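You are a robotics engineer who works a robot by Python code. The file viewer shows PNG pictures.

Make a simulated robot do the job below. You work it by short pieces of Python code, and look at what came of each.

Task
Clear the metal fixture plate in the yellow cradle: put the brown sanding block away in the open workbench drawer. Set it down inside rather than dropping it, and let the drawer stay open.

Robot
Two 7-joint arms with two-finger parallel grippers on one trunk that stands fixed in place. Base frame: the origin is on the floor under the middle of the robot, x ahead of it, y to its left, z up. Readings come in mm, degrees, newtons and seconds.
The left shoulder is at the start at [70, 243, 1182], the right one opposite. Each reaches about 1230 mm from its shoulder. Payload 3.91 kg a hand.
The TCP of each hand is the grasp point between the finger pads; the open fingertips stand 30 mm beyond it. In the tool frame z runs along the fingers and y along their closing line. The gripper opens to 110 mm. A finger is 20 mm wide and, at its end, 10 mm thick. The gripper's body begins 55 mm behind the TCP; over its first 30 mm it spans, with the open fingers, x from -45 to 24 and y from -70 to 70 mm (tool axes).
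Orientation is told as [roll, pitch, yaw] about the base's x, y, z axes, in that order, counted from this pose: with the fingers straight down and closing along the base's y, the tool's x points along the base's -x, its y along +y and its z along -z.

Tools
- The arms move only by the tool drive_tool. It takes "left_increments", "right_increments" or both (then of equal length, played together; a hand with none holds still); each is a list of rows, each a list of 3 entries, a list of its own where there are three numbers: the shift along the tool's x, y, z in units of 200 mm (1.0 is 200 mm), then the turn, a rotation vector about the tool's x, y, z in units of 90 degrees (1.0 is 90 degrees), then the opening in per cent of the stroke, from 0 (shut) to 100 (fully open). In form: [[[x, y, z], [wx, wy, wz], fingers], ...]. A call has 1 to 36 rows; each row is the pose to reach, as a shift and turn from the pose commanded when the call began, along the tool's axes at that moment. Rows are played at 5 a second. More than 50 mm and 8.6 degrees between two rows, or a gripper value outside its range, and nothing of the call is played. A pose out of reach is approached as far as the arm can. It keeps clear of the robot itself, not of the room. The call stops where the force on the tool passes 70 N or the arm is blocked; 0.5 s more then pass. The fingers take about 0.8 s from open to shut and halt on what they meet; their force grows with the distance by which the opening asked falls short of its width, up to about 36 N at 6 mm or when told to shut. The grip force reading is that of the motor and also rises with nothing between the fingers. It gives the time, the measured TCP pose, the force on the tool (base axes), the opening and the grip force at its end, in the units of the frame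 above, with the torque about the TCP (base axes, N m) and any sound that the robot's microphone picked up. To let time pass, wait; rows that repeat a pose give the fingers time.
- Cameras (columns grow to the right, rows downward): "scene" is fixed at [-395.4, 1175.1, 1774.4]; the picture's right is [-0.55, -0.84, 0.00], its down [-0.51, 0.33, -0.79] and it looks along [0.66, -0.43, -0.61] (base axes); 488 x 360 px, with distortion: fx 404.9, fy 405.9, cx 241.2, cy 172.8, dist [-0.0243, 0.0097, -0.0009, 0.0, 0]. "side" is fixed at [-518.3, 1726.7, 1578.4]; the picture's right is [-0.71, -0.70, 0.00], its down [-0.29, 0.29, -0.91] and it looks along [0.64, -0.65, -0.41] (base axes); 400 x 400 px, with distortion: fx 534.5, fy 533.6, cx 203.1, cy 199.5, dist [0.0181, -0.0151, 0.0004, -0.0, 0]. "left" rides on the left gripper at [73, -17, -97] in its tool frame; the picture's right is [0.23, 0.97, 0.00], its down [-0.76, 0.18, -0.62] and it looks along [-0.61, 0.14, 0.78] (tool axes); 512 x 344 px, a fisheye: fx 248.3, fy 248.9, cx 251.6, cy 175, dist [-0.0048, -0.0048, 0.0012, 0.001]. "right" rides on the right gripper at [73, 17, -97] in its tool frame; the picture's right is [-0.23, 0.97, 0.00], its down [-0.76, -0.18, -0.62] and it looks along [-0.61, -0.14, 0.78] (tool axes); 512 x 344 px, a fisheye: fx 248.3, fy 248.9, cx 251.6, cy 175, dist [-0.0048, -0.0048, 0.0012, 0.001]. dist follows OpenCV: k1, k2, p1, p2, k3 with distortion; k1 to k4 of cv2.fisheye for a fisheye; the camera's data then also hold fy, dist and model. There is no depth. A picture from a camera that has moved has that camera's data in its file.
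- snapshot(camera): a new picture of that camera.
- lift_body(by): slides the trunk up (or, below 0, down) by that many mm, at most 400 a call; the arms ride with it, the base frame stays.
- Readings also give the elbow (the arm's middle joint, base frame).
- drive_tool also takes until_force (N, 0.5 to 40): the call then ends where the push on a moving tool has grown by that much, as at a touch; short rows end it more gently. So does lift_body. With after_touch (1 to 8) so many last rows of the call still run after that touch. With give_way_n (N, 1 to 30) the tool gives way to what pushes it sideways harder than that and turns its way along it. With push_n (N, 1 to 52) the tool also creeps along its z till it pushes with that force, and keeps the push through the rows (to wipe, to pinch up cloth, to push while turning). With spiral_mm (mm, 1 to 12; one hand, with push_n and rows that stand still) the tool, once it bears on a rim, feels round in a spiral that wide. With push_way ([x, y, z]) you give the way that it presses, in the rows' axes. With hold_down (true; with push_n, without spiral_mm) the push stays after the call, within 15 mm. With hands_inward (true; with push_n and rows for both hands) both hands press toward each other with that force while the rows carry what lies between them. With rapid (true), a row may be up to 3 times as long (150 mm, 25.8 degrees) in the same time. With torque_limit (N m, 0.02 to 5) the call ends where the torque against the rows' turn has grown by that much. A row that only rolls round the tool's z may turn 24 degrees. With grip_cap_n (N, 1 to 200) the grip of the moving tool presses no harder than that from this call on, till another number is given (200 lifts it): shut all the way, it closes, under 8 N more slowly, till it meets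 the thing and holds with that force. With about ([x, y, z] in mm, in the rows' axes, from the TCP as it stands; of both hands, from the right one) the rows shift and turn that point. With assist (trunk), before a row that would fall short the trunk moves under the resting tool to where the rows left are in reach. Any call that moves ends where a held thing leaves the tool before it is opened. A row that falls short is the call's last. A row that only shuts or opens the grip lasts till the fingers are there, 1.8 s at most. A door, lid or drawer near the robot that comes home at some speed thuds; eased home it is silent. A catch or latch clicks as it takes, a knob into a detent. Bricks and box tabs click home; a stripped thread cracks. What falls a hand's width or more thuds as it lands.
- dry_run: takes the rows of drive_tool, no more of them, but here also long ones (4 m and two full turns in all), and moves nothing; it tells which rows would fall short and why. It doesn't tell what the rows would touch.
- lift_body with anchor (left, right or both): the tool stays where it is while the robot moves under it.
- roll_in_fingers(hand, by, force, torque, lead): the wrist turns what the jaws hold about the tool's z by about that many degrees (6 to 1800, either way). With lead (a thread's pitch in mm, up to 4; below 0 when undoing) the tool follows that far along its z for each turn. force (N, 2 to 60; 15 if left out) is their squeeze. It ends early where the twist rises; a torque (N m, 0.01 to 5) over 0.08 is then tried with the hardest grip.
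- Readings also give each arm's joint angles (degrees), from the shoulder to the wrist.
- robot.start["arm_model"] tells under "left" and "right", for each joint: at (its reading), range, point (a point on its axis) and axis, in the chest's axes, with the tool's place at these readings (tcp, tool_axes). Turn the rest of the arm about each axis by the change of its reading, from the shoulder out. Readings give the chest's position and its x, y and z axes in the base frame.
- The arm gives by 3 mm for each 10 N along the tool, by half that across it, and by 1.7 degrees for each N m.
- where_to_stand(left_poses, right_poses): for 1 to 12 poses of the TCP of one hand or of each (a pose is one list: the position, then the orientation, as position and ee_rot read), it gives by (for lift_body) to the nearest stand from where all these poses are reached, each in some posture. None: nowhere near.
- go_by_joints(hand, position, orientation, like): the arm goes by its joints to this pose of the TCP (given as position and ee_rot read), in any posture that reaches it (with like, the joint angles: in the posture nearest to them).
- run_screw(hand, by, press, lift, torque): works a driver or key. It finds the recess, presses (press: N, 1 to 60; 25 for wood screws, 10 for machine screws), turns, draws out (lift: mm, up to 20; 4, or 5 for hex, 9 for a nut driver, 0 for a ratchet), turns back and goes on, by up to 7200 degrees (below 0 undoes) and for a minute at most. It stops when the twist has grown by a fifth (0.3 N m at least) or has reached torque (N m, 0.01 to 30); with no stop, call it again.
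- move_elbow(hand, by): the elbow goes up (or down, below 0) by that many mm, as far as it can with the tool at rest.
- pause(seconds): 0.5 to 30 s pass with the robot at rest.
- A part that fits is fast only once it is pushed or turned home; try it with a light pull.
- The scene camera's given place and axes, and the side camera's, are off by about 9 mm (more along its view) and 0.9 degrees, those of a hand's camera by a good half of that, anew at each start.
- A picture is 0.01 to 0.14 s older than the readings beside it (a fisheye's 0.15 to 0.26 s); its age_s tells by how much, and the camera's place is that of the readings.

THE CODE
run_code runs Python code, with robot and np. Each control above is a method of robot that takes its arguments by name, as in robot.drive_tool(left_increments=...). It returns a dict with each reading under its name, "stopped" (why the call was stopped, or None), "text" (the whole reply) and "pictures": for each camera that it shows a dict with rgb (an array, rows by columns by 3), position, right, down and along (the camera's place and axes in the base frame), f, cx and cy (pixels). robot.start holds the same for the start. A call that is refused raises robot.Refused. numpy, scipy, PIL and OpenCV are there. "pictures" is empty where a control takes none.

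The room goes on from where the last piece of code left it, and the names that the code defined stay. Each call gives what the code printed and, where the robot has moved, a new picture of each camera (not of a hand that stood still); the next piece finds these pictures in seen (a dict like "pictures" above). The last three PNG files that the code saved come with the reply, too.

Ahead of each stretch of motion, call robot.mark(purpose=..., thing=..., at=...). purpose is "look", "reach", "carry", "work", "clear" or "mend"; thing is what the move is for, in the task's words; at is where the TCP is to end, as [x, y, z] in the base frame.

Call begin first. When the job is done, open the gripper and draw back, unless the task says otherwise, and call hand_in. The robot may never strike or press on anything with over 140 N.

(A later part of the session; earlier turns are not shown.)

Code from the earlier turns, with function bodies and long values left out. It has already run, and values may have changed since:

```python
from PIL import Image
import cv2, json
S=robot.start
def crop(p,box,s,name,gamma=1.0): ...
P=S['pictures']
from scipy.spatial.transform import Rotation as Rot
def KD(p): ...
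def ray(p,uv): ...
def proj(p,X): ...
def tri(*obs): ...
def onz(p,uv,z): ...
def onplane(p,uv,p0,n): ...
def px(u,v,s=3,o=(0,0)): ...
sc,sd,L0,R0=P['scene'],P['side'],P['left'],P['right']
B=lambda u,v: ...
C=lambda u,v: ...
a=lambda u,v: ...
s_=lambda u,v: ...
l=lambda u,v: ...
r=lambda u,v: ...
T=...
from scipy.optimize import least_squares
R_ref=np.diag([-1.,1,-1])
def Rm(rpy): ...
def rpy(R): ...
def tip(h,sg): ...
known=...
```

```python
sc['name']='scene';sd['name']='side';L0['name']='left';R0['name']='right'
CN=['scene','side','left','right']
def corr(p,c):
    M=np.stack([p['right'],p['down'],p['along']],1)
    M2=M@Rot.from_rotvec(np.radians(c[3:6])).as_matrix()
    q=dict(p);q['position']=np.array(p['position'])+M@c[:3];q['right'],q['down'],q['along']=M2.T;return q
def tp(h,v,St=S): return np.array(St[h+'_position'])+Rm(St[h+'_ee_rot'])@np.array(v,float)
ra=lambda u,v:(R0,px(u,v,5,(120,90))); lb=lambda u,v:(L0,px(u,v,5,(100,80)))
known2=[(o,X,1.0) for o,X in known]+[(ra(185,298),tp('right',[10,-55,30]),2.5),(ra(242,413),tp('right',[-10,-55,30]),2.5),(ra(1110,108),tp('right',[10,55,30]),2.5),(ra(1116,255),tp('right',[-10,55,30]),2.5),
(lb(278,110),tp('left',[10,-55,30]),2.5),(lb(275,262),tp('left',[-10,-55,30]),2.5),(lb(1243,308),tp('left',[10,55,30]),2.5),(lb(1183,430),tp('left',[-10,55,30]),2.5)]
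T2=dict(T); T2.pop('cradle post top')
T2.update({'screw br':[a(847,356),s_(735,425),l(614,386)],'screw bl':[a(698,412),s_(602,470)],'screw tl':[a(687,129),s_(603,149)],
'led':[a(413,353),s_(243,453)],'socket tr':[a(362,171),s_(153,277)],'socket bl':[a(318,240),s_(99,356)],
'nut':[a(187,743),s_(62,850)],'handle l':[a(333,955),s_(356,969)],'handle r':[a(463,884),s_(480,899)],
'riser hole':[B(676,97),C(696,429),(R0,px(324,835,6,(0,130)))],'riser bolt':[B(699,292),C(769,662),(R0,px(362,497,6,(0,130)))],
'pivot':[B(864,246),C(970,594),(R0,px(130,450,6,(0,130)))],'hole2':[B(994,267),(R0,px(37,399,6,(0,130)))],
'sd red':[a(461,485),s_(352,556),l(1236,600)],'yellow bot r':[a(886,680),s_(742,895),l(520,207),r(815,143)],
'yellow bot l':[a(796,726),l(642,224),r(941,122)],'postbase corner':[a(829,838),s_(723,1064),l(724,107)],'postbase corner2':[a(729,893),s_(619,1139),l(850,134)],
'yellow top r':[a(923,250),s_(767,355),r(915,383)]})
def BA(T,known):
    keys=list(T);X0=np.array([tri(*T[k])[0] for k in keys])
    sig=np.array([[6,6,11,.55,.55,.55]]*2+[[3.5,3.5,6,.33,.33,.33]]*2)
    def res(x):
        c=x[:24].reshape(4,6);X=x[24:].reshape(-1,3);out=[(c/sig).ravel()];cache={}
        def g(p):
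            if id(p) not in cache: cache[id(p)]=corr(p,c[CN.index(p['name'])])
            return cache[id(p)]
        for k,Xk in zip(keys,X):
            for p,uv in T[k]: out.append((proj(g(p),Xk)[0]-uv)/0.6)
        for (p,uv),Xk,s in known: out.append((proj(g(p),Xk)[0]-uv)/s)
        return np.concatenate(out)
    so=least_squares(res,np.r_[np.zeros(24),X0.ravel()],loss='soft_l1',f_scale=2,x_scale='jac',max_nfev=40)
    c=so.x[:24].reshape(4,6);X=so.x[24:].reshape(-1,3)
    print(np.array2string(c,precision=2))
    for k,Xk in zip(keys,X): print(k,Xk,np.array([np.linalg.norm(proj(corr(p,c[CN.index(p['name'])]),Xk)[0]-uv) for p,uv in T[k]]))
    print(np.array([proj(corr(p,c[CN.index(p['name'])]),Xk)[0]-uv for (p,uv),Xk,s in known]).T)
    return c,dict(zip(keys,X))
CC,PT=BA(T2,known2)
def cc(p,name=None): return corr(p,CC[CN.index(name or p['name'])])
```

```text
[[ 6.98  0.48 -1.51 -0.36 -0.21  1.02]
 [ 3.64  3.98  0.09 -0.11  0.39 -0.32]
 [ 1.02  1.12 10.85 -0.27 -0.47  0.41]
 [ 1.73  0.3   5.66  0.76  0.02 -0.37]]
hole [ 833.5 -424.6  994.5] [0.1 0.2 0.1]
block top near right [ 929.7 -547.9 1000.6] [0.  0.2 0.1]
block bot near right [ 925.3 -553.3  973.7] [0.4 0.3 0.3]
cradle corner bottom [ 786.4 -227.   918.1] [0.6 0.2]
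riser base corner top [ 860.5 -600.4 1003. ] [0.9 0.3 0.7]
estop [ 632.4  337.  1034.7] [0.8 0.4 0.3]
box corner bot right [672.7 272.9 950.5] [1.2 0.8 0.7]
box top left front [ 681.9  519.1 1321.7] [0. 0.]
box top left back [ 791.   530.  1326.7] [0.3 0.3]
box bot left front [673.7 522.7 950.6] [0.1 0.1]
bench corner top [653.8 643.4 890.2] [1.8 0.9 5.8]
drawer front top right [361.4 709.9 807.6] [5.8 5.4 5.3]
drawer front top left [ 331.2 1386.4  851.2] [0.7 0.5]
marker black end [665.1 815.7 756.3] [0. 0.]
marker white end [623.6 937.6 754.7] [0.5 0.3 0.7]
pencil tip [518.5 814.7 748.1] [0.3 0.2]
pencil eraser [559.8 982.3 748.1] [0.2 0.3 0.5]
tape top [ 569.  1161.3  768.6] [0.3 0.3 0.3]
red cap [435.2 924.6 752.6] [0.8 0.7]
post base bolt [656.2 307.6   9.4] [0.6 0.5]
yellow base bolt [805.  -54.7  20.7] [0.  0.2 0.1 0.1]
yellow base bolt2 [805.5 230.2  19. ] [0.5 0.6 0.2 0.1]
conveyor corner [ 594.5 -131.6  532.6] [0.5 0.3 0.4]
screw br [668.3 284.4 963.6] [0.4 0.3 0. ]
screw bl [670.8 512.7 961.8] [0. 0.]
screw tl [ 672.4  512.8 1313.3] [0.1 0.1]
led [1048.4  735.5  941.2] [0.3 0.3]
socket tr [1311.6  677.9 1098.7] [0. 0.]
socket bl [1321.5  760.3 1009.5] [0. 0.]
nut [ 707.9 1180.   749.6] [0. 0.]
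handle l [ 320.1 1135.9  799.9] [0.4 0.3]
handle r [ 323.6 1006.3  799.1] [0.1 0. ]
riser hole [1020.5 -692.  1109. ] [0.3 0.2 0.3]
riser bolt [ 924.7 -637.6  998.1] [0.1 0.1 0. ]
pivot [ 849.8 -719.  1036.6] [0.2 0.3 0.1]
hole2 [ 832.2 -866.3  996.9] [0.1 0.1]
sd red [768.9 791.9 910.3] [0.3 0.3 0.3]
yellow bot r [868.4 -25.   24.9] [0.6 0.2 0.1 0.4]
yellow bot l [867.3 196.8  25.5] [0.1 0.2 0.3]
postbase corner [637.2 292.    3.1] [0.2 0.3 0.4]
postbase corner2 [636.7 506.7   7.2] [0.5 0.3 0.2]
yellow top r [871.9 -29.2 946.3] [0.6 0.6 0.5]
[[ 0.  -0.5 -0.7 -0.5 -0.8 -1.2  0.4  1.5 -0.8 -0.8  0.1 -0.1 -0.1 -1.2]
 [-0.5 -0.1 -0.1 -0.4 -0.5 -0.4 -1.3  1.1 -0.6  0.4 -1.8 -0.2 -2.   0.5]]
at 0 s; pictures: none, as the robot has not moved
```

```python
T2['drawer front top right']=[a(686,724),s_(684,732),l(1408,80)]
T2['bench corner top']=[a(612,499),s_(526,563),l(1175,436)]
import io,contextlib
with contextlib.redirect_stdout(io.StringIO()): CC,PT=BA(T2,known2)
print(np.array2string(CC,precision=2))
for k in PT:
    if any(w in k for w in('block','hole','drawer','bench','riser','pencil','tape','marker','red cap')): print(k,PT[k])
n_pl=np.array([np.sin(np.radians(11)),0,np.cos(np.radians(11))]); p_pl=PT['hole']
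print('block h',(PT['block top near right']-p_pl)@n_pl,(PT['block bot near right']-p_pl)@n_pl)
def opl(o,h): return onplane(cc(o[0]),o[1],p_pl+h*n_pl,n_pl)
for nm,o in dict(nr=B(614,312),nl=B(519,344),fr=B(562,302),fl=B(470,332)).items(): print(nm,opl(o,26))
print('bot nl',opl(B(519,377),0))
rr=lambda u,v:(R0,px(u,v,6,(0,130)))
for o in (rr(490,494),rr(628,472),rr(570,580)): print('R top',opl(o,26))
for o in (rr(502,438),rr(665,408)): print('R bot',opl(o,0))
print('plate corner',opl(rr(826,55),0),'riser base',opl(rr(315,410),18),opl(rr(552,615),18),'riser foot',opl(rr(310,520),18),opl(rr(485,652),18))
# cradle end frame, plane y
for y in(-227,-277):
  for o in (B(470,113),B(430,103),B(240,160),r(800,652),r(470,690),r(700,650),C(530,355)): print(y,onplane(cc(o[0]),o[1],[0,y,0],np.array([0,1.,0])))
print('riser side plane')
for o in (B(607,32),B(750,30),B(560,10),B(712,8),C(605,335),C(515,262),C(580,258),C(700,260),rr(185,915),rr(395,1035),rr(65,1060),rr(195,1240),rr(270,1170)): print(onplane(cc(o[0]),o[1],[0,-690,0],np.array([0,1.,0])))
print('drawer')
for o,z in ((a(686,724),850),(a(10,1062),850),(a(528,566),840),(a(668,722),840),(a(636,738),745),(a(503,582),745),(a(612,499),895),(a(0,745),895),(a(45,1030),745),(a(388,862),752),(l(1478,280),752),(l(1520,325),750)): print(onz(cc(o[0]),o[1],z))
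crop(sc,(345,35,390,62),24,'a.png',0.8)
crop(L0,(400,0,512,200),6,'b.png',1)
```

```text
[[ 3.62  2.71 -1.31 -0.3  -0.16  1.08]
 [ 1.86  2.13  2.2  -0.15  0.42 -0.28]
 [ 0.42  0.97  9.85 -0.31 -0.29  0.29]
 [ 1.54  0.38  5.26  0.75  0.11 -0.35]]
hole [ 834.1 -425.   993.7]
block top near right [ 930.7 -548.8  999.6]
block bot near right [ 926.3 -554.1  972.7]
riser base corner top [ 861.2 -601.1 1002.1]
bench corner top [651.5 649.7 896. ]
drawer front top right [331.1 750.8 854.9]
drawer front top left [ 329.5 1387.3  855.2]
marker black end [662.4 818.6 759.7]
marker white end [621.9 939.2 756.7]
pencil tip [516.  818.  751.7]
pencil eraser [558.1 983.8 750.2]
tape top [ 566.7 1162.7  771.5]
red cap [433.5 926.3 753.5]
riser hole [1023.6 -696.5 1107.1]
riser bolt [ 925.8 -638.9  996.9]
hole2 [ 833.4 -869.2  995.2]
block h 24.238665116745825 -3.009662220506473
nr [ 925.6 -542.4 1002.4]
nl [ 920.8 -436.3 1003.4]
fr [ 980.9 -550.6  991.7]
fl [ 976.9 -447.7  992.4]
bot nl [ 922.  -443.9  976.6]
R top [ 931.3 -548.  1001.3]
R top [ 930.9 -466.2 1001.4]
R top [ 994.1 -559.2  989.1]
R bot [ 924.1 -551.2  976.2]
R bot [ 924.1 -455.5  976.2]
plate corner [ 799.4 -297.6 1000.5] riser base [ 872.7 -612.1 1004.5] [1030.  -611.9  974. ] riser foot [ 938.4 -702.3  991.8] [1058.8 -694.5  968.4]
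-227 [ 816.7 -227.  1228.5]
-227 [ 849.9 -227.  1226.5]
-227 [1010.4 -227.  1150.3]
-227 [1708.6 -227.   363.9]
-227 [ 843.7 -227.  1160.7]
-227 [1112.  -227.   895.6]
-227 [ 819.2 -227.  1220. ]
-277 [ 860.1 -277.  1209. ]
-277 [ 894.5 -277.  1207. ]
-277 [1060.7 -277.  1128.1]
-277 [2054.9 -277.    43.9]
-277 [ 903.3 -277.  1104.9]
-277 [1260.6 -277.   751.9]
-277 [ 853.4 -277.  1210.9]
riser side plane
[1095.3 -690.  1139.6]
[ 966.4 -690.  1169.6]
[1144.1 -690.  1145.3]
[1003.4 -690.  1177.1]
[1086.2 -690.  1152.4]
[1152.2 -690.  1186.4]
[1107.7 -690.  1193.1]
[1027.5 -690.  1199.9]
[ 972.9 -690.  1185.8]
[1098.7 -690.  1168.1]
[ 949.3 -690.  1272. ]
[1035.  -690.  1307.8]
[1059.4 -690.  1260.6]
drawer
[335.6 748.7 850. ]
[ 335.2 1389.1  850. ]
[664.7 765.  840. ]
[356.4 757.9 840. ]
[433.3 757.8 745. ]
[762.6 764.7 745. ]
[657.  649.2 895. ]
[ 652.5 1333.4  895. ]
[ 433.8 1381.6  745. ]
[ 426.5 1052.8  752. ]
[ 412.9 1077.8  752. ]
[ 418.2 1209.   750. ]
at 0 s; pictures: a.png, b.png
```

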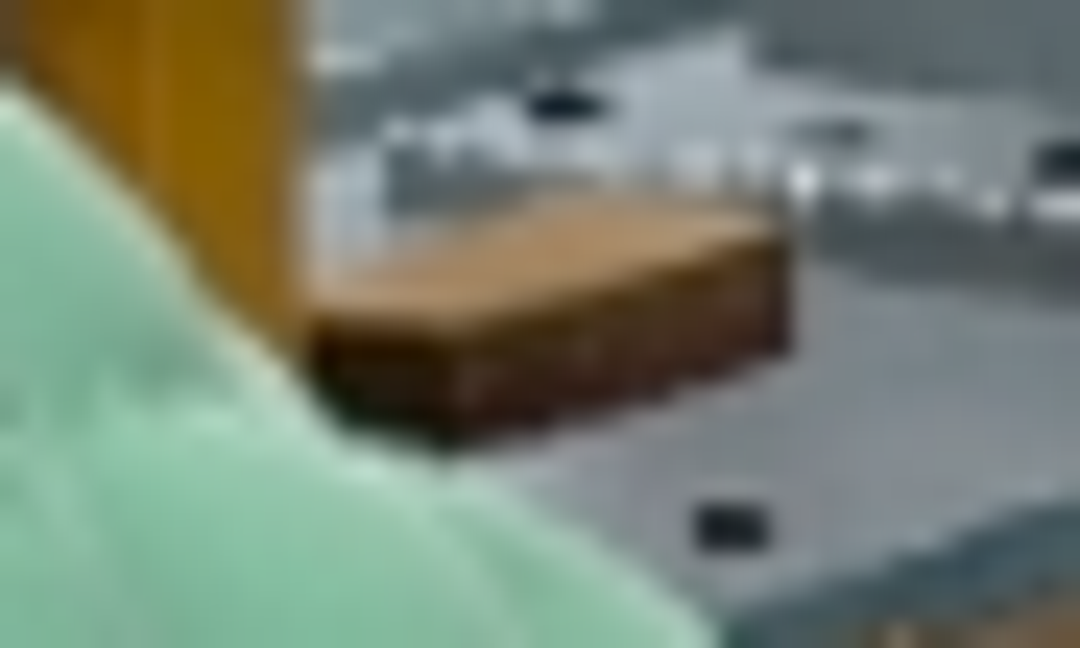

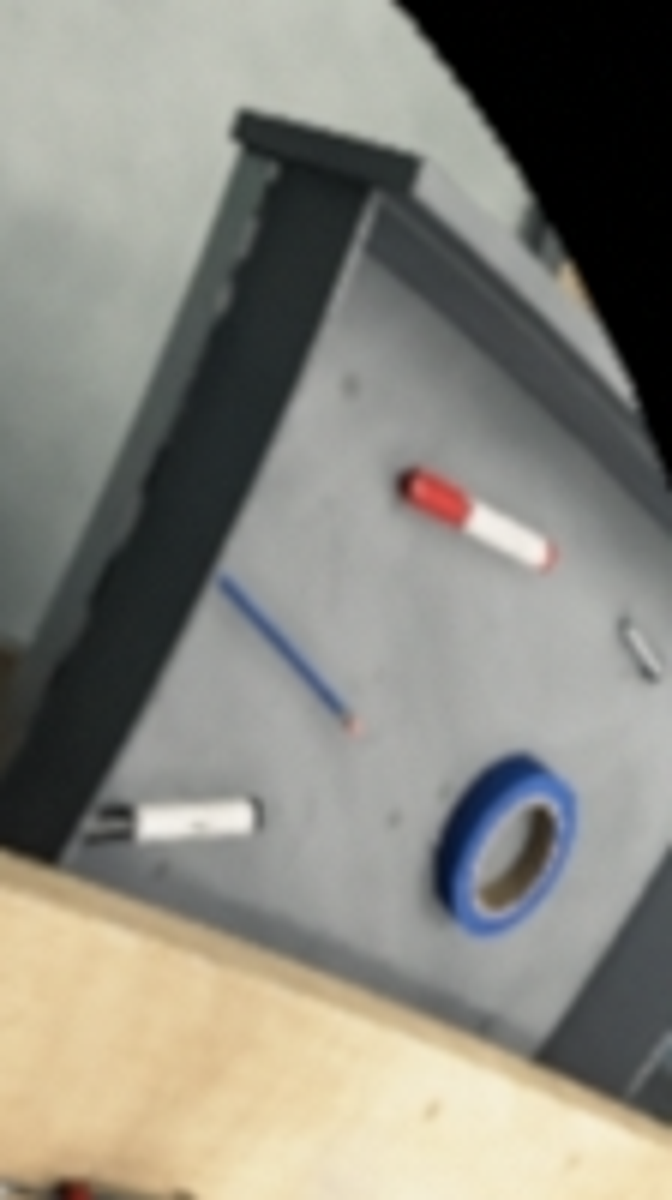

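```python
from scipy.interpolate import CubicSpline, PchipInterpolator
from scipy.spatial.transform import RotationSpline
last=S
def pose(h,St=None):
    St=St or last; return np.array(St[h+'_position'],float),Rm(St[h+'_ee_rot'])
def unit(v): v=np.array(v,float); return v/np.linalg.norm(v)
def graspR(u,n,lean):
    "camera side and lean toward u; n is the block's top normal"
    t=np.radians(lean);u=unit(u-(u@n)*n);z=-(n*np.cos(t)+u*np.sin(t));x=u*np.cos(t)-n*np.sin(t)
    return np.stack([x,np.cross(z,x),z],1)
def path(wps,N=None,vmax=42,wmax=7.6):
    Ps=np.array([w[0] for w in wps],float);Rs=Rot.from_matrix([w[1] for w in wps])
    seg=[max(np.linalg.norm(Ps[i+1]-Ps[i])/vmax,np.degrees((Rs[i].inv()*Rs[i+1]).magnitude())/wmax,1e-3) for i in range(len(Ps)-1)]
    t=np.r_[0,np.cumsum(seg)];fp=PchipInterpolator(t,Ps);fr=RotationSpline(t,Rs)
    n=N or max(2,int(np.ceil(t[-1])))
    while True:
        k=np.arange(n)+.5;v=np.minimum(1,np.minimum(k,n-k)/2.2);s=np.r_[0,np.cumsum(v)]/v.sum()*t[-1];s[-1]=t[-1]
        Pq=fp(s);Rq=fr(s);dp=np.linalg.norm(np.diff(Pq,axis=0),axis=1).max();dr=np.degrees((Rq[:-1].inv()*Rq[1:]).magnitude()).max()
        if N or (dp<=min(vmax*1.12,49) and dr<=min(wmax*1.1,8.4)): break
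        n+=1
    return [(Pq[i],Rq[i].as_matrix()) for i in range(1,n+1)]
def rows(p0,pts,g):
    out=[];prev=np.zeros(3);G=np.broadcast_to(g,len(pts))
    for (p,R),gi in zip(pts,G):
        rv=Rot.from_matrix(p0[1].T@R).as_rotvec();an=np.linalg.norm(rv)
        if an>1e-6:
            alt=rv*(1-2*np.pi/an)
            if np.linalg.norm(alt-prev)<np.linalg.norm(rv-prev): rv=alt
        prev=rv;out.append([(p0[1].T@(p-p0[0])/200).tolist(),(rv/(np.pi/2)).tolist(),float(gi)])
    return out
Z=np.array([0,0,1.])
bc0=np.array([953,-498,0.]);bc0[2]=p_pl[2]-(bc0[0]-p_pl[0])*n_pl[0]/n_pl[2]
u_b=unit(np.array([-0.04,1,0.008]))
Gr=(bc0+33*u_b+35*n_pl,graspR(u_b,n_pl,22))
Pre=(bc0+20*u_b+165*n_pl,graspR(u_b,n_pl,5))
W1=(np.array([715,-250,1285.]),Rm([0,0,-25]));W2=(np.array([775,-440,1275.]),Rm([0,0,-60]))
print(Gr[0],rpy(Gr[1]),Pre[0],rpy(Pre[1]))
p0=pose('right');pts=path([p0,W1,W2,Pre,Gr]);print(len(pts))
print(robot.dry_run(right_increments=rows(p0,pts,100))['text'])
for yaw in (20,35,50):
    uh=-np.array([np.cos(np.radians(yaw)),np.sin(np.radians(yaw)),0]);hc=np.array([520,20,1100.])
    HR=(hc+33*uh+35*Z,graspR(uh,Z,22));HL=(hc-33*uh+35*Z,graspR(-uh,Z,28))
    print(yaw,robot.dry_run(right_increments=rows(p0,path([p0,HR],30),100),left_increments=rows(pose('left'),path([pose('left'),HL],30),100))['text'])
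for lean in (0,-25,-45):
    R_=graspR(unit([.33,1,0]),Z,lean);print(lean,robot.where_to_stand(right_poses=[[440,840,785,*rpy(R_)]])['text'])
```

```text
[ 958.4 -465.  1005.2] [-11.8 -21.1 -83.3] [ 983.7 -478.  1132.7] [-11.   -4.5 -86.8]
23
every row is in reach
20 every row is in reach
35 every row is in reach
50 every row is in reach
0 by: None
-25 by: None
-45 by: None
at 0 s; pictures: scene, side
```

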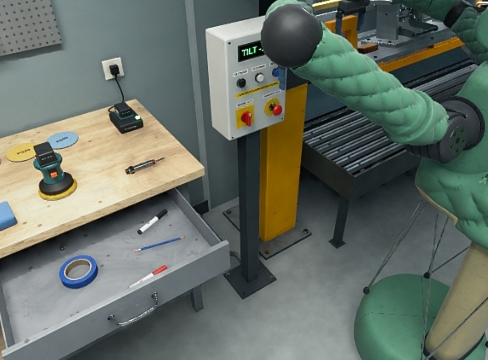

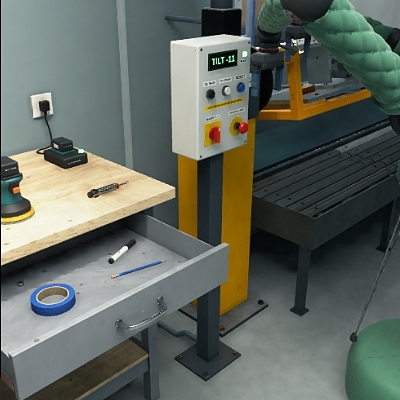

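```python
def show(r):
    for k in r:
        if k not in('pictures','text','chest axes'): print(k,r[k])
W2=(np.array([820,-445,1255.]),Rm([-5,0,-65]))
p0=pose('right');pts=path([p0,W1,W2])
robot.mark(purpose='reach',thing='brown sanding block',at=Gr[0].tolist())
last=robot.drive_tool(right_increments=rows(p0,pts,100));show(last);S1=last
```

```text
stopped None
clock 3.5
left_position [549.4, 330.8, 1200.3]
left_ee_rot [0.1, 0.0, -0.1]
left_ft_force [0.5, 0.5, -0.1]
left_moment [0.02, 0.01, -0.03]
left_width 109.9
left_gripper_force 0.0
left_joint angles [-13.9, 126.7, 26.7, 128.2, 123.6, -75.1, 47.0]
left_elbow [182.9, 667.6, 1500.2]
right_position [818.3, -445.7, 1253.6]
right_ee_rot [-4.9, 0.2, -65.1]
right_ft_force [0.2, 0.4, -0.4]
right_moment [0.01, 0.0, 0.0]
right_width 110.0
right_gripper_force 0.1
right_joint angles [115.9, 53.7, -99.5, 84.2, -75.4, 107.4, -83.9]
right_elbow [388.7, -656.2, 1330.8]
right joints allow a turn about the tool's z of [260.0, -90.0]
trunk travel left (down, up) [-627.0, 313.0]
chest position [9.1, 0.7, 1181.9]
at 4 s; pictures: scene, right, side
```

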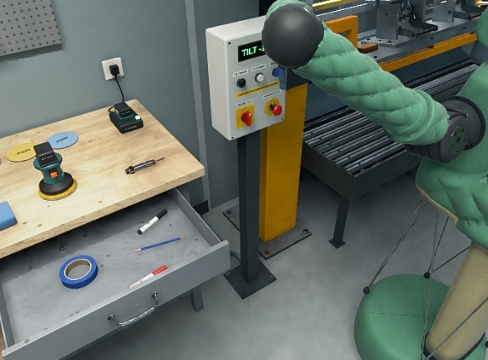

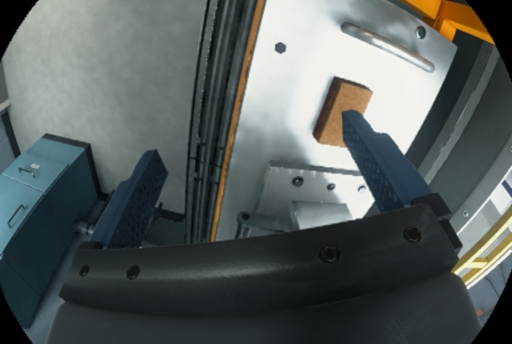

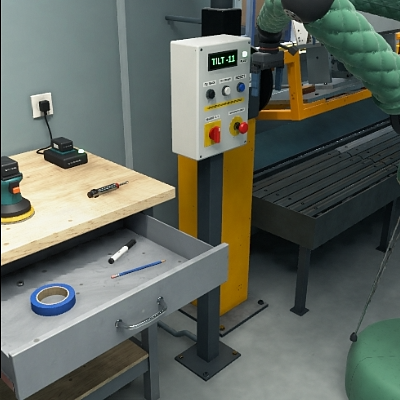

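```python
def grab():
    d={}
    for k,p in seen.items(): d[k]=dict(p);d[k]['name']=k
    return d
V1=grab();R1=V1['right']
crop(R1,(250,0,512,260),5,'a.png',1)
crop(V1['scene'],(290,0,488,110),7,'b.png',0.8)
crop(V1['side'],(240,0,400,130),9,'c.png',0.8)
print(proj(cc(R1),[PT['hole'],PT['block top near right'],PT['block bot near right'],PT['riser bolt'],PT['pivot']])*5-[1250,0]+2)
```

```text
[[ 159.8  241.5]
 [ 347.   702. ]
 [ 318.8  671.6]
 [ 244.4  900.9]
 [ -12.5 1084. ]]
at 4 s; pictures: a.png, b.png, c.png
```

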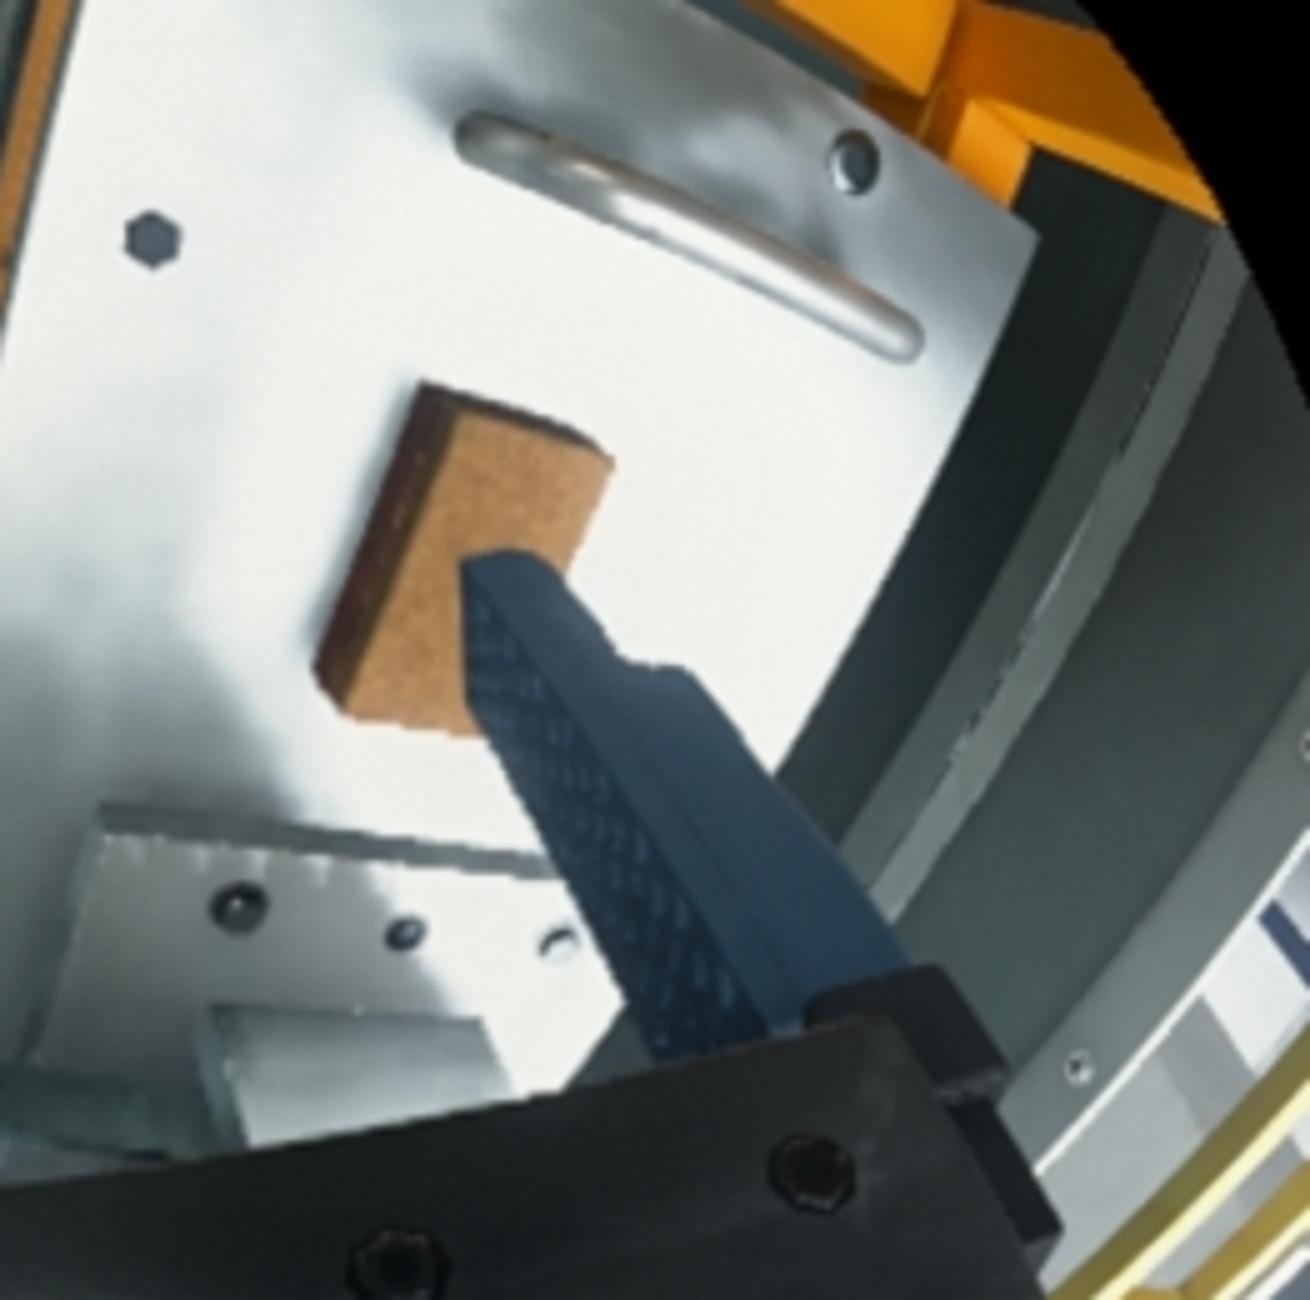

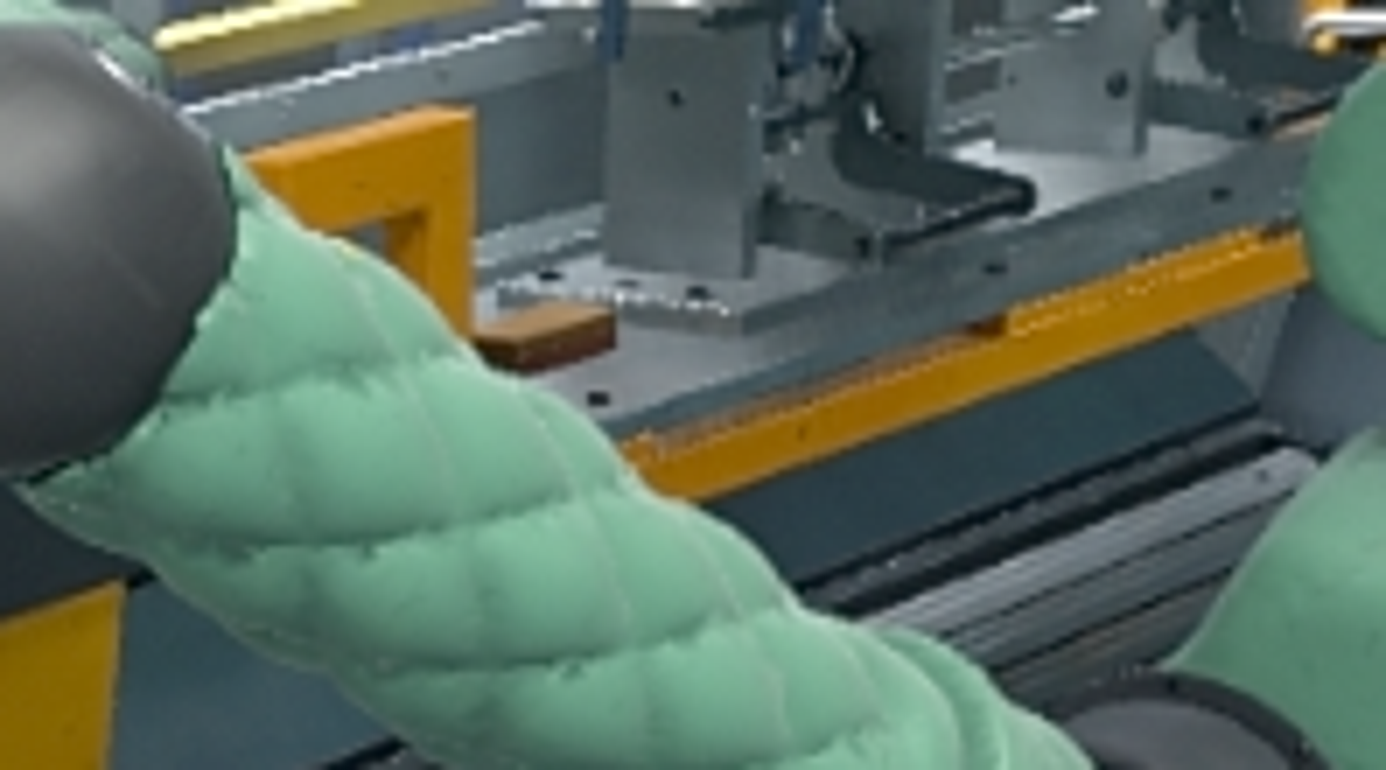

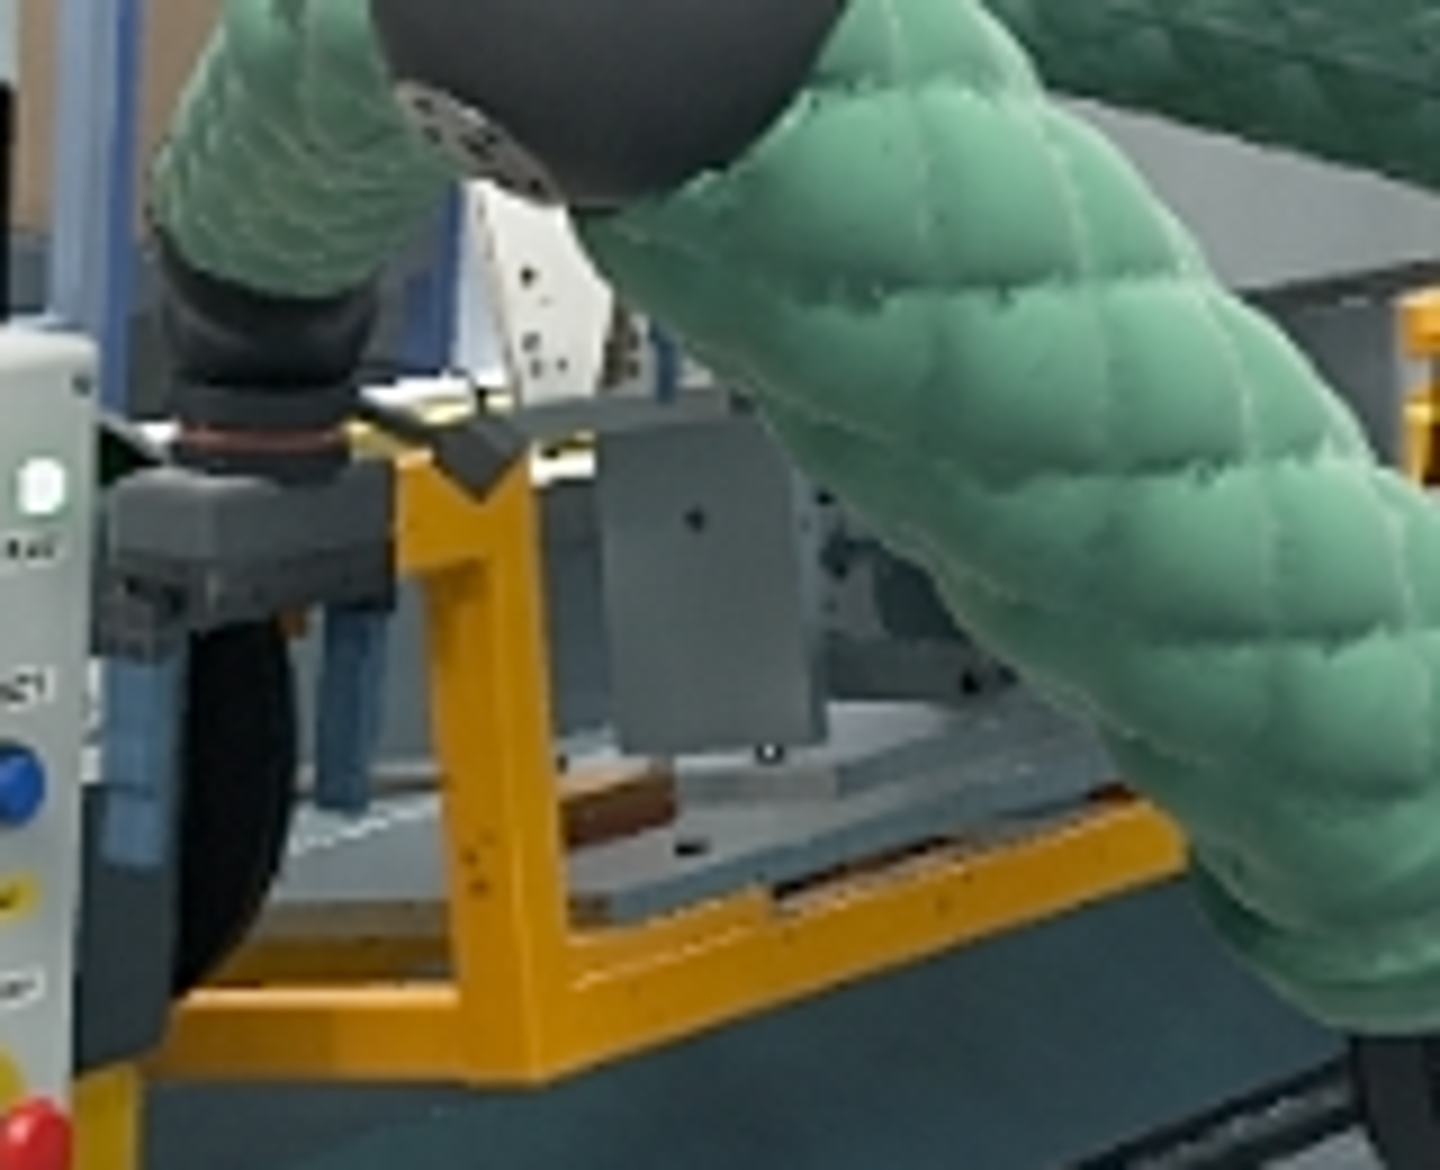

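```python
r1=lambda u,v:(R1,px(u,v,5,(250,0))); C1=lambda u,v:(sd,px(u,v,9,(240,0)))
T2['hole']=T2['hole']+[r1(153,239)]
T2['block top near right']=T2['block top near right']+[r1(342,713)]
T2['block bot near right']=T2['block bot near right']+[r1(313,672)]
T2['riser bolt']=T2['riser bolt']+[r1(240,907)]
T2['riser pin']=[B(626,284),rr(461,585),r1(406,932)]
T2['riser bolt2']=[B(548,275),C1(562,762),r1(559,943)]
T2['block top near left']=[B(519,341),r1(460,412)]
T2['block bot near left']=[B(519,377),r1(419,381)]
T2['riser base corner top']=[B(742,318),C(835,680),rr(312,410),r1(104,836)]
with contextlib.redirect_stdout(io.StringIO()) as f: CC,PT=BA(T2,known2)
print(np.array2string(CC,precision=2))
print('\n'.join(x for x in f.getvalue().split('\n') if any(w in x for w in('block','hole','riser'))))
p_pl=(PT['block bot near right']+PT['block bot near left'])/2
for k in PT:
    if any(w in k for w in('block','hole','riser')): print(k,(PT[k]-p_pl)@n_pl)
for o in (r1(460,412),r1(342,713),r1(614,462),r1(480,737),r1(565,572)): print('top',opl(o,26))
for h in(30,40,50,60,70):
    A_,B_=opl(r1(482,140),h),opl(r1(900,338),h)
    print(h,A_,B_,(proj(cc(sd),[A_,B_])-[240,0])*9+4,(proj(cc(R0),[A_,B_]))*3+1)
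print('plate far corner',opl(r1(1040,236),0),'bolt',opl(r1(853,162),5),proj(cc(R0),opl(r1(853,162),5))*3)
```

```text
[[ 1.51  3.17 -2.62 -0.29 -0.05  1.04]
 [-0.08  2.84  1.17 -0.13  0.5  -0.35]
 [ 0.53  1.18  9.64 -0.2  -0.35  0.3 ]
 [ 2.26  0.38  4.7   0.84 -0.06 -0.29]]
hole [ 831.8 -423.8  995.5] [0.1 0.3 0.2 0.1]
block top near right [ 930.4 -552.8  998.8] [0.2 0.3 0.4 0.2]
block bot near right [ 923.3 -553.4  974.4] [0.4 0.4 0.3 0. ]
riser base corner top [ 869.  -620.4 1001.3] [0.4 0.3 1.3 0.8]
riser hole [1019.4 -693.7 1109.1] [0.2 0.2 0.2]
riser bolt [ 924.2 -640.9  997.4] [0.2 0.1 0.2 0.1]
hole2 [ 830.  -867.8  997.3] [0.1 0.1]
riser pin [ 996.7 -647.4  981.3] [0.1 0.2 0.1]
riser bolt2 [1069.6 -644.3  969.1] [0.4 1.  0.2]
block top near left [ 928.5 -445.4 1002.7] [0.4 0.1]
block bot near left [ 921.4 -445.5  977.6] [0.1 0. ]
hole 1.8829624541648164
block top near right 23.89306837275443
block bot near right -1.3835240515850198
riser base corner top 14.666151374535378
riser hole 149.19217872431537
riser bolt 21.390119123593365
hole2 3.284394421062754
riser pin 19.45797403440264
riser bolt2 21.372931899999152
block top near left 27.39799231016862
block bot near left 1.3835240515850413
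top [ 929.1 -445.6 1001.1]
top [ 929.5 -551.8 1001.1]
top [ 986.1 -446.1  990.1]
top [ 982.9 -552.   990.7]
top [ 985.8 -486.2  990.1]
30 [ 906.9 -368.2 1009.5] [1074.9 -368.1  976.9] [[512.5 813. ]
 [252.8 821.9]] [[397.2 593. ]
 [516.3 716.3]]
40 [ 903.8 -368.2 1020.3] [1066.5 -368.2  988.7] [[519.1 793.3]
 [266.5 802.8]] [[389.  601.1]
 [508.4 721.5]]
50 [ 900.8 -368.3 1031.1] [1058.1 -368.3 1000.5] [[525.8 773.5]
 [280.3 783.6]] [[380.7 609.5]
 [500.3 726.8]]
60 [ 897.8 -368.4 1041.9] [1049.6 -368.4 1012.4] [[532.5 753.5]
 [294.2 764.2]] [[372.  618.2]
 [491.7 732.4]]
70 [ 894.7 -368.5 1052.7] [1041.2 -368.4 1024.2] [[539.2 733.5]
 [308.2 744.6]] [[363.1 627.2]
 [482.9 738.3]]
plate far corner [1151.9 -300.2  931.4] bolt [1044.6 -320.1  957.3] [[557.5 666.2]]
at 4 s; pictures: none, as the robot has not moved
```

```python
pL,RL=pose('left',S1)
for o in (C1(483,497),C1(530,448),C1(490,412),C1(435,455)):
    print([RL.T@(onplane(cc(o[0]),o[1],pL+RL@[0,y,0],RL[:,1])-pL) for y in(-35,-17,5)])
w_pl=np.array([n_pl[2],0,-n_pl[0]]);u_b=np.array([0,1.,0])
bc0=p_pl+30*w_pl;bc0[1]=-499
LEANR,OFFR,HR_=18,32,36
Gr=(bc0+OFFR*u_b+HR_*n_pl,graspR(u_b,n_pl,LEANR))
Pre=(bc0+OFFR*u_b+(HR_+50)*n_pl,graspR(u_b,n_pl,LEANR))
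W3=(np.array([945,-472,1165.]),Rm([-10,-7,-82]))
p0=pose('right');pts=path([p0,W3,Pre],vmax=32,wmax=6)
for p,R in pts: print(p,rpy(R),'cam',p+R@[110,17,-115])
print(Gr[0],robot.dry_run(right_increments=rows(p0,pts+[Gr],100))['text'])
```

```text
[array([ 71. , -35. , -95.8]), array([ 83.6, -17. , -99.3]), array([  98.9,    5. , -103.6])]
[array([  88.9,  -35. , -114.5]), array([ 101.2,  -17. , -117.8]), array([ 116.3,    5. , -121.7])]
[array([  71.1,  -35. , -124.7]), array([  83.7,  -17. , -127.8]), array([  99. ,    5. , -131.6])]
[array([  49.3,  -35. , -107.6]), array([  62.2,  -17. , -111. ]), array([  77.9,    5. , -115. ])]
[ 826.3 -447.7 1251.2] [ -5.2  -0.1 -65.9] cam [ 806.2 -336.  1364.1]
[ 849.3 -453.4 1243.1] [ -6.   -0.9 -68.3] cam [ 834.9 -338.9 1354. ]
[ 880.2 -460.6 1228.3] [ -7.1  -1.9 -72. ] cam [ 874.6 -342.9 1336.6]
[ 906.7 -466.3 1210.9] [ -8.2  -3.1 -75.6] cam [ 910.  -345.8 1316.1]
[ 927.9 -470.2 1191.2] [ -9.1  -4.6 -78.9] cam [ 939.3 -347.2 1292.9]
[ 942.7 -471.9 1169.8] [ -9.9  -6.5 -81.5] cam [ 960.8 -346.1 1267.1]
[ 952.4 -472.  1146.1] [-10.4  -9.  -83.4] cam [ 975.2 -342.6 1237.6]
[ 960.6 -471.4 1117.8] [-10.9 -11.9 -84.6] cam [ 986.5 -338.2 1202.5]
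[ 966.3 -469.9 1085.9] [-11.3 -14.9 -85.5] cam [ 994.8 -332.7 1163.3]
[ 968.1 -467.9 1062.6] [-11.5 -17.  -86.2] cam [ 998.4 -328.4 1135. ]
[ 968.2 -467.  1054.7] [-11.6 -17.7 -86.5] cam [ 999.3 -326.8 1125.4]
[ 958.7 -467.  1005.6] every row is in reach
at 4 s; pictures: scene, side
```

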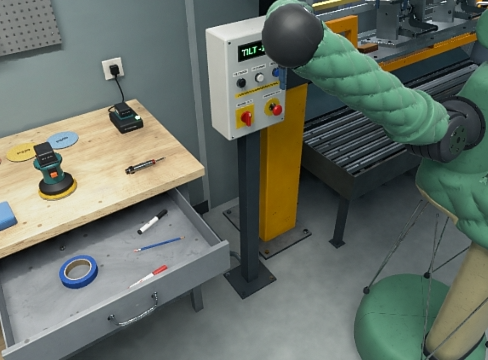

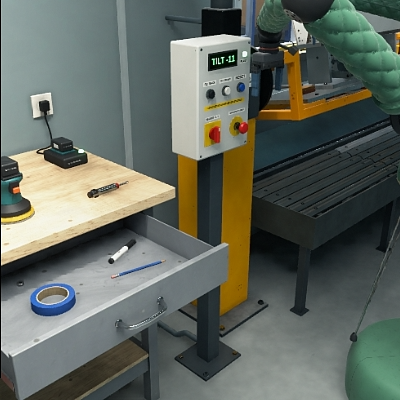

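```python
robot.mark(purpose='reach',thing='brown sanding block',at=Gr[0].tolist())
last=robot.drive_tool(right_increments=rows(p0,pts,np.linspace(100,80,len(pts))));show(last);S2=last
R2=dict(robot.snapshot(camera='right')['pictures']['right']);R2['name']='right'
crop(R2,(130,0,390,220),5,'a.png')
def corners(c,u,n,L=107,W=58,H=26):
    w=np.cross(u,n);return np.array([c+su*L/2*u+sw*W/2*w+h*n for h in(0,H) for su,sw in((1,-1),(1,1),(-1,1),(-1,-1))])
print((proj(cc(R2),corners(bc0,u_b,n_pl))-[130,0])*5+2)
```

```text
stopped None
clock 6.9
left_position [549.5, 330.9, 1199.5]
left_ee_rot [0.0, 0.0, -0.1]
left_ft_force [0.5, 0.8, 0.1]
left_moment [-0.02, 0.03, 0.0]
left_width 109.9
left_gripper_force 0.1
left_joint angles [-13.7, 126.6, 26.6, 128.3, 123.6, -75.1, 47.1]
left_elbow [180.4, 665.6, 1499.1]
right_position [966.5, -467.5, 1055.1]
right_ee_rot [-11.6, -17.4, -86.2]
right_ft_force [-0.6, 0.4, -0.5]
right_moment [0.01, 0.03, 0.0]
right_width 87.9
right_gripper_force 0.0
right_joint angles [103.7, 37.7, -110.6, 60.3, -88.1, 100.7, -72.7]
right_elbow [513.3, -546.1, 1275.5]
right joints allow a turn about the tool's z of [240.0, -90.0]
trunk travel left (down, up) [-627.0, 313.0]
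chest position [11.9, 0.8, 1181.8]
[[328.8 295.3]
 [748.4 198. ]
 [823.4 715.4]
 [527.8 769.8]
 [305.3 395.7]
 [782.4 287.1]
 [847.8 824.2]
 [531.2 879.9]]
at 7 s; pictures: scene, right, side, a.png
```

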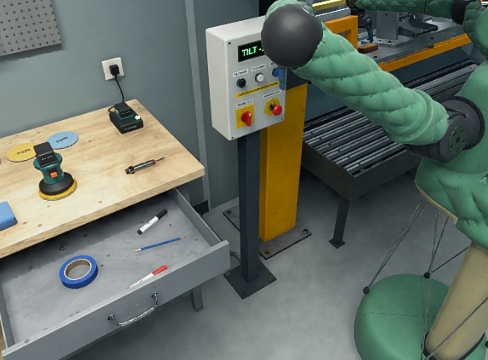

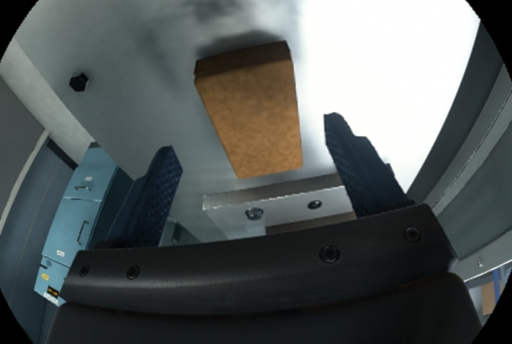

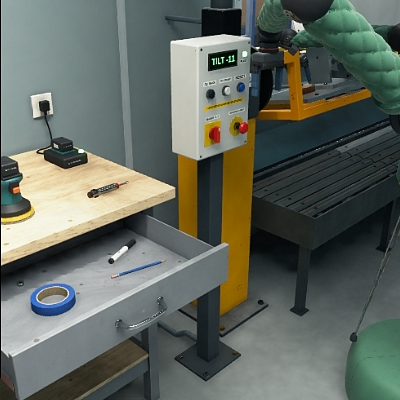

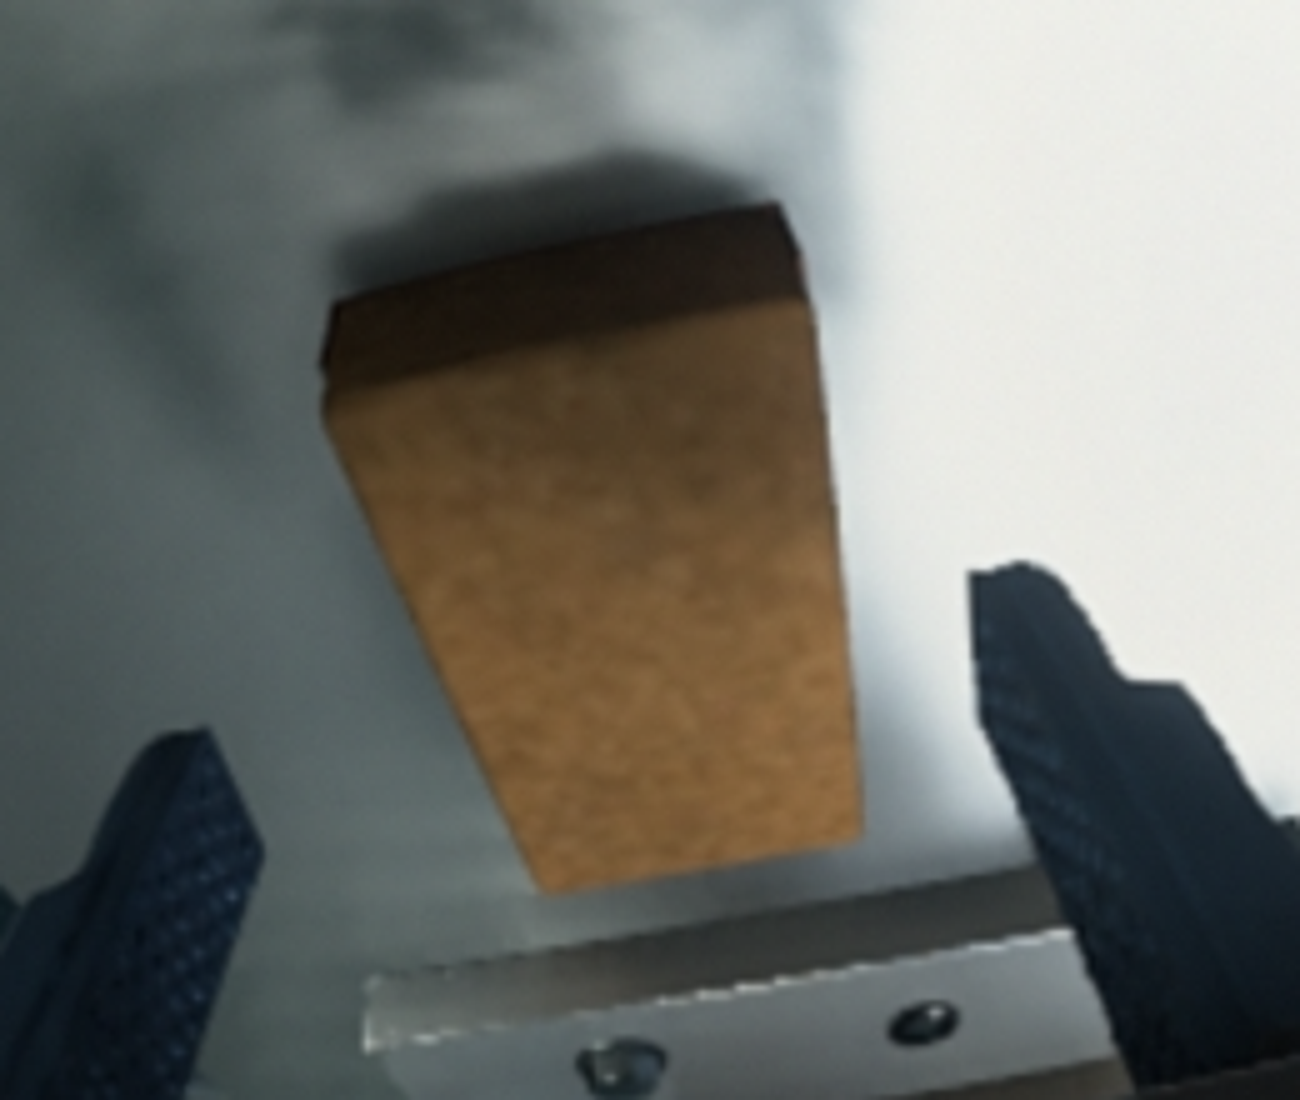

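```python
r2=lambda u,v:(R2,px(u,v,5,(130,0)))
tops=np.array([opl(o,26) for o in (r2(323,408),r2(810,296),r2(864,835),r2(544,896))]);print(tops)
print(opl(r2(334,303),0),opl(r2(778,203),0))
for o1,o2 in ((r1(460,412),r2(323,408)),(r1(614,462),r2(810,296)),(r1(342,713),r2(544,896)),(r1(419,381),r2(334,303))):
    X,e=tri((cc(o1[0]),o1[1]),(cc(o2[0]),o2[1]));print(X,e,(X-p_pl)@n_pl)
bc0=tops.mean(0)-26*n_pl;print(bc0)
Gr=(bc0+OFFR*u_b+HR_*n_pl,graspR(u_b,n_pl,LEANR))
assert np.linalg.norm(Gr[0]-[958.7,-467,1005.6])<6
p0=pose('right');pts=path([p0,Gr],vmax=10)
robot.mark(purpose='reach',thing='brown sanding block',at=Gr[0].tolist())
last=robot.drive_tool(right_increments=rows(p0,pts,80),until_force=6)
print(last['stopped'],last['right_position'],last['right_ft_force'])
if last['stopped'] is None:
    last=robot.drive_tool(right_increments=[[[0,0,0],[0,0,0],0]],grip_cap_n=30)
show(last);S3=last
```

```text
[[ 929.7 -447.9 1001. ]
 [ 988.2 -447.3  989.7]
 [ 988.  -556.6  989.7]
 [ 929.2 -558.2 1001.1]]
[ 923.6 -446.9  975.7] [ 984. -447.  964.]
[ 929.6 -446.6 1001.3] [1.1 1.1] 26.277030776909516
[ 987.7 -447.3  988.2] [0.9 0.9] 24.43194561647037
[ 930.  -551.9 1003.6] [1.7 1.7] 28.61736010405328
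[ 922.7 -446.8  974.3] [0.8 0.8] -1.6204789015268912
[ 953.8 -502.5  969.9]
None [961.0, -471.9, 1006.1] [0.1, -0.1, 0.2]
stopped None
clock 11.1
left_position [549.4, 330.9, 1199.5]
left_ee_rot [0.0, 0.0, -0.1]
left_ft_force [0.1, -0.4, 0.5]
left_mean force [0.01, 0.08, 0.25]
left_moment [-0.04, 0.0, -0.05]
left_width 109.9
left_gripper_force 0.1
left_joint angles [-13.7, 126.6, 26.6, 128.3, 123.6, -75.1, 47.1]
left_elbow [180.4, 665.6, 1499.1]
right_position [960.8, -472.1, 1006.4]
right_ee_rot [-11.3, -18.0, -86.5]
right_ft_force [-0.5, -0.3, 0.6]
right_mean force [0.18, -0.05, -0.17]
right_moment [0.05, 0.01, 0.01]
right_width 61.0
right_gripper_force 28.4
right_joint angles [101.0, 38.8, -110.9, 62.2, -89.4, 97.8, -70.7]
right_elbow [506.5, -555.0, 1255.3]
right joints allow a turn about the tool's z of [240.0, -100.0]
trunk travel left (down, up) [-627.0, 313.0]
chest position [11.9, 0.7, 1181.8]
at 11 s; pictures: scene, right, side
```

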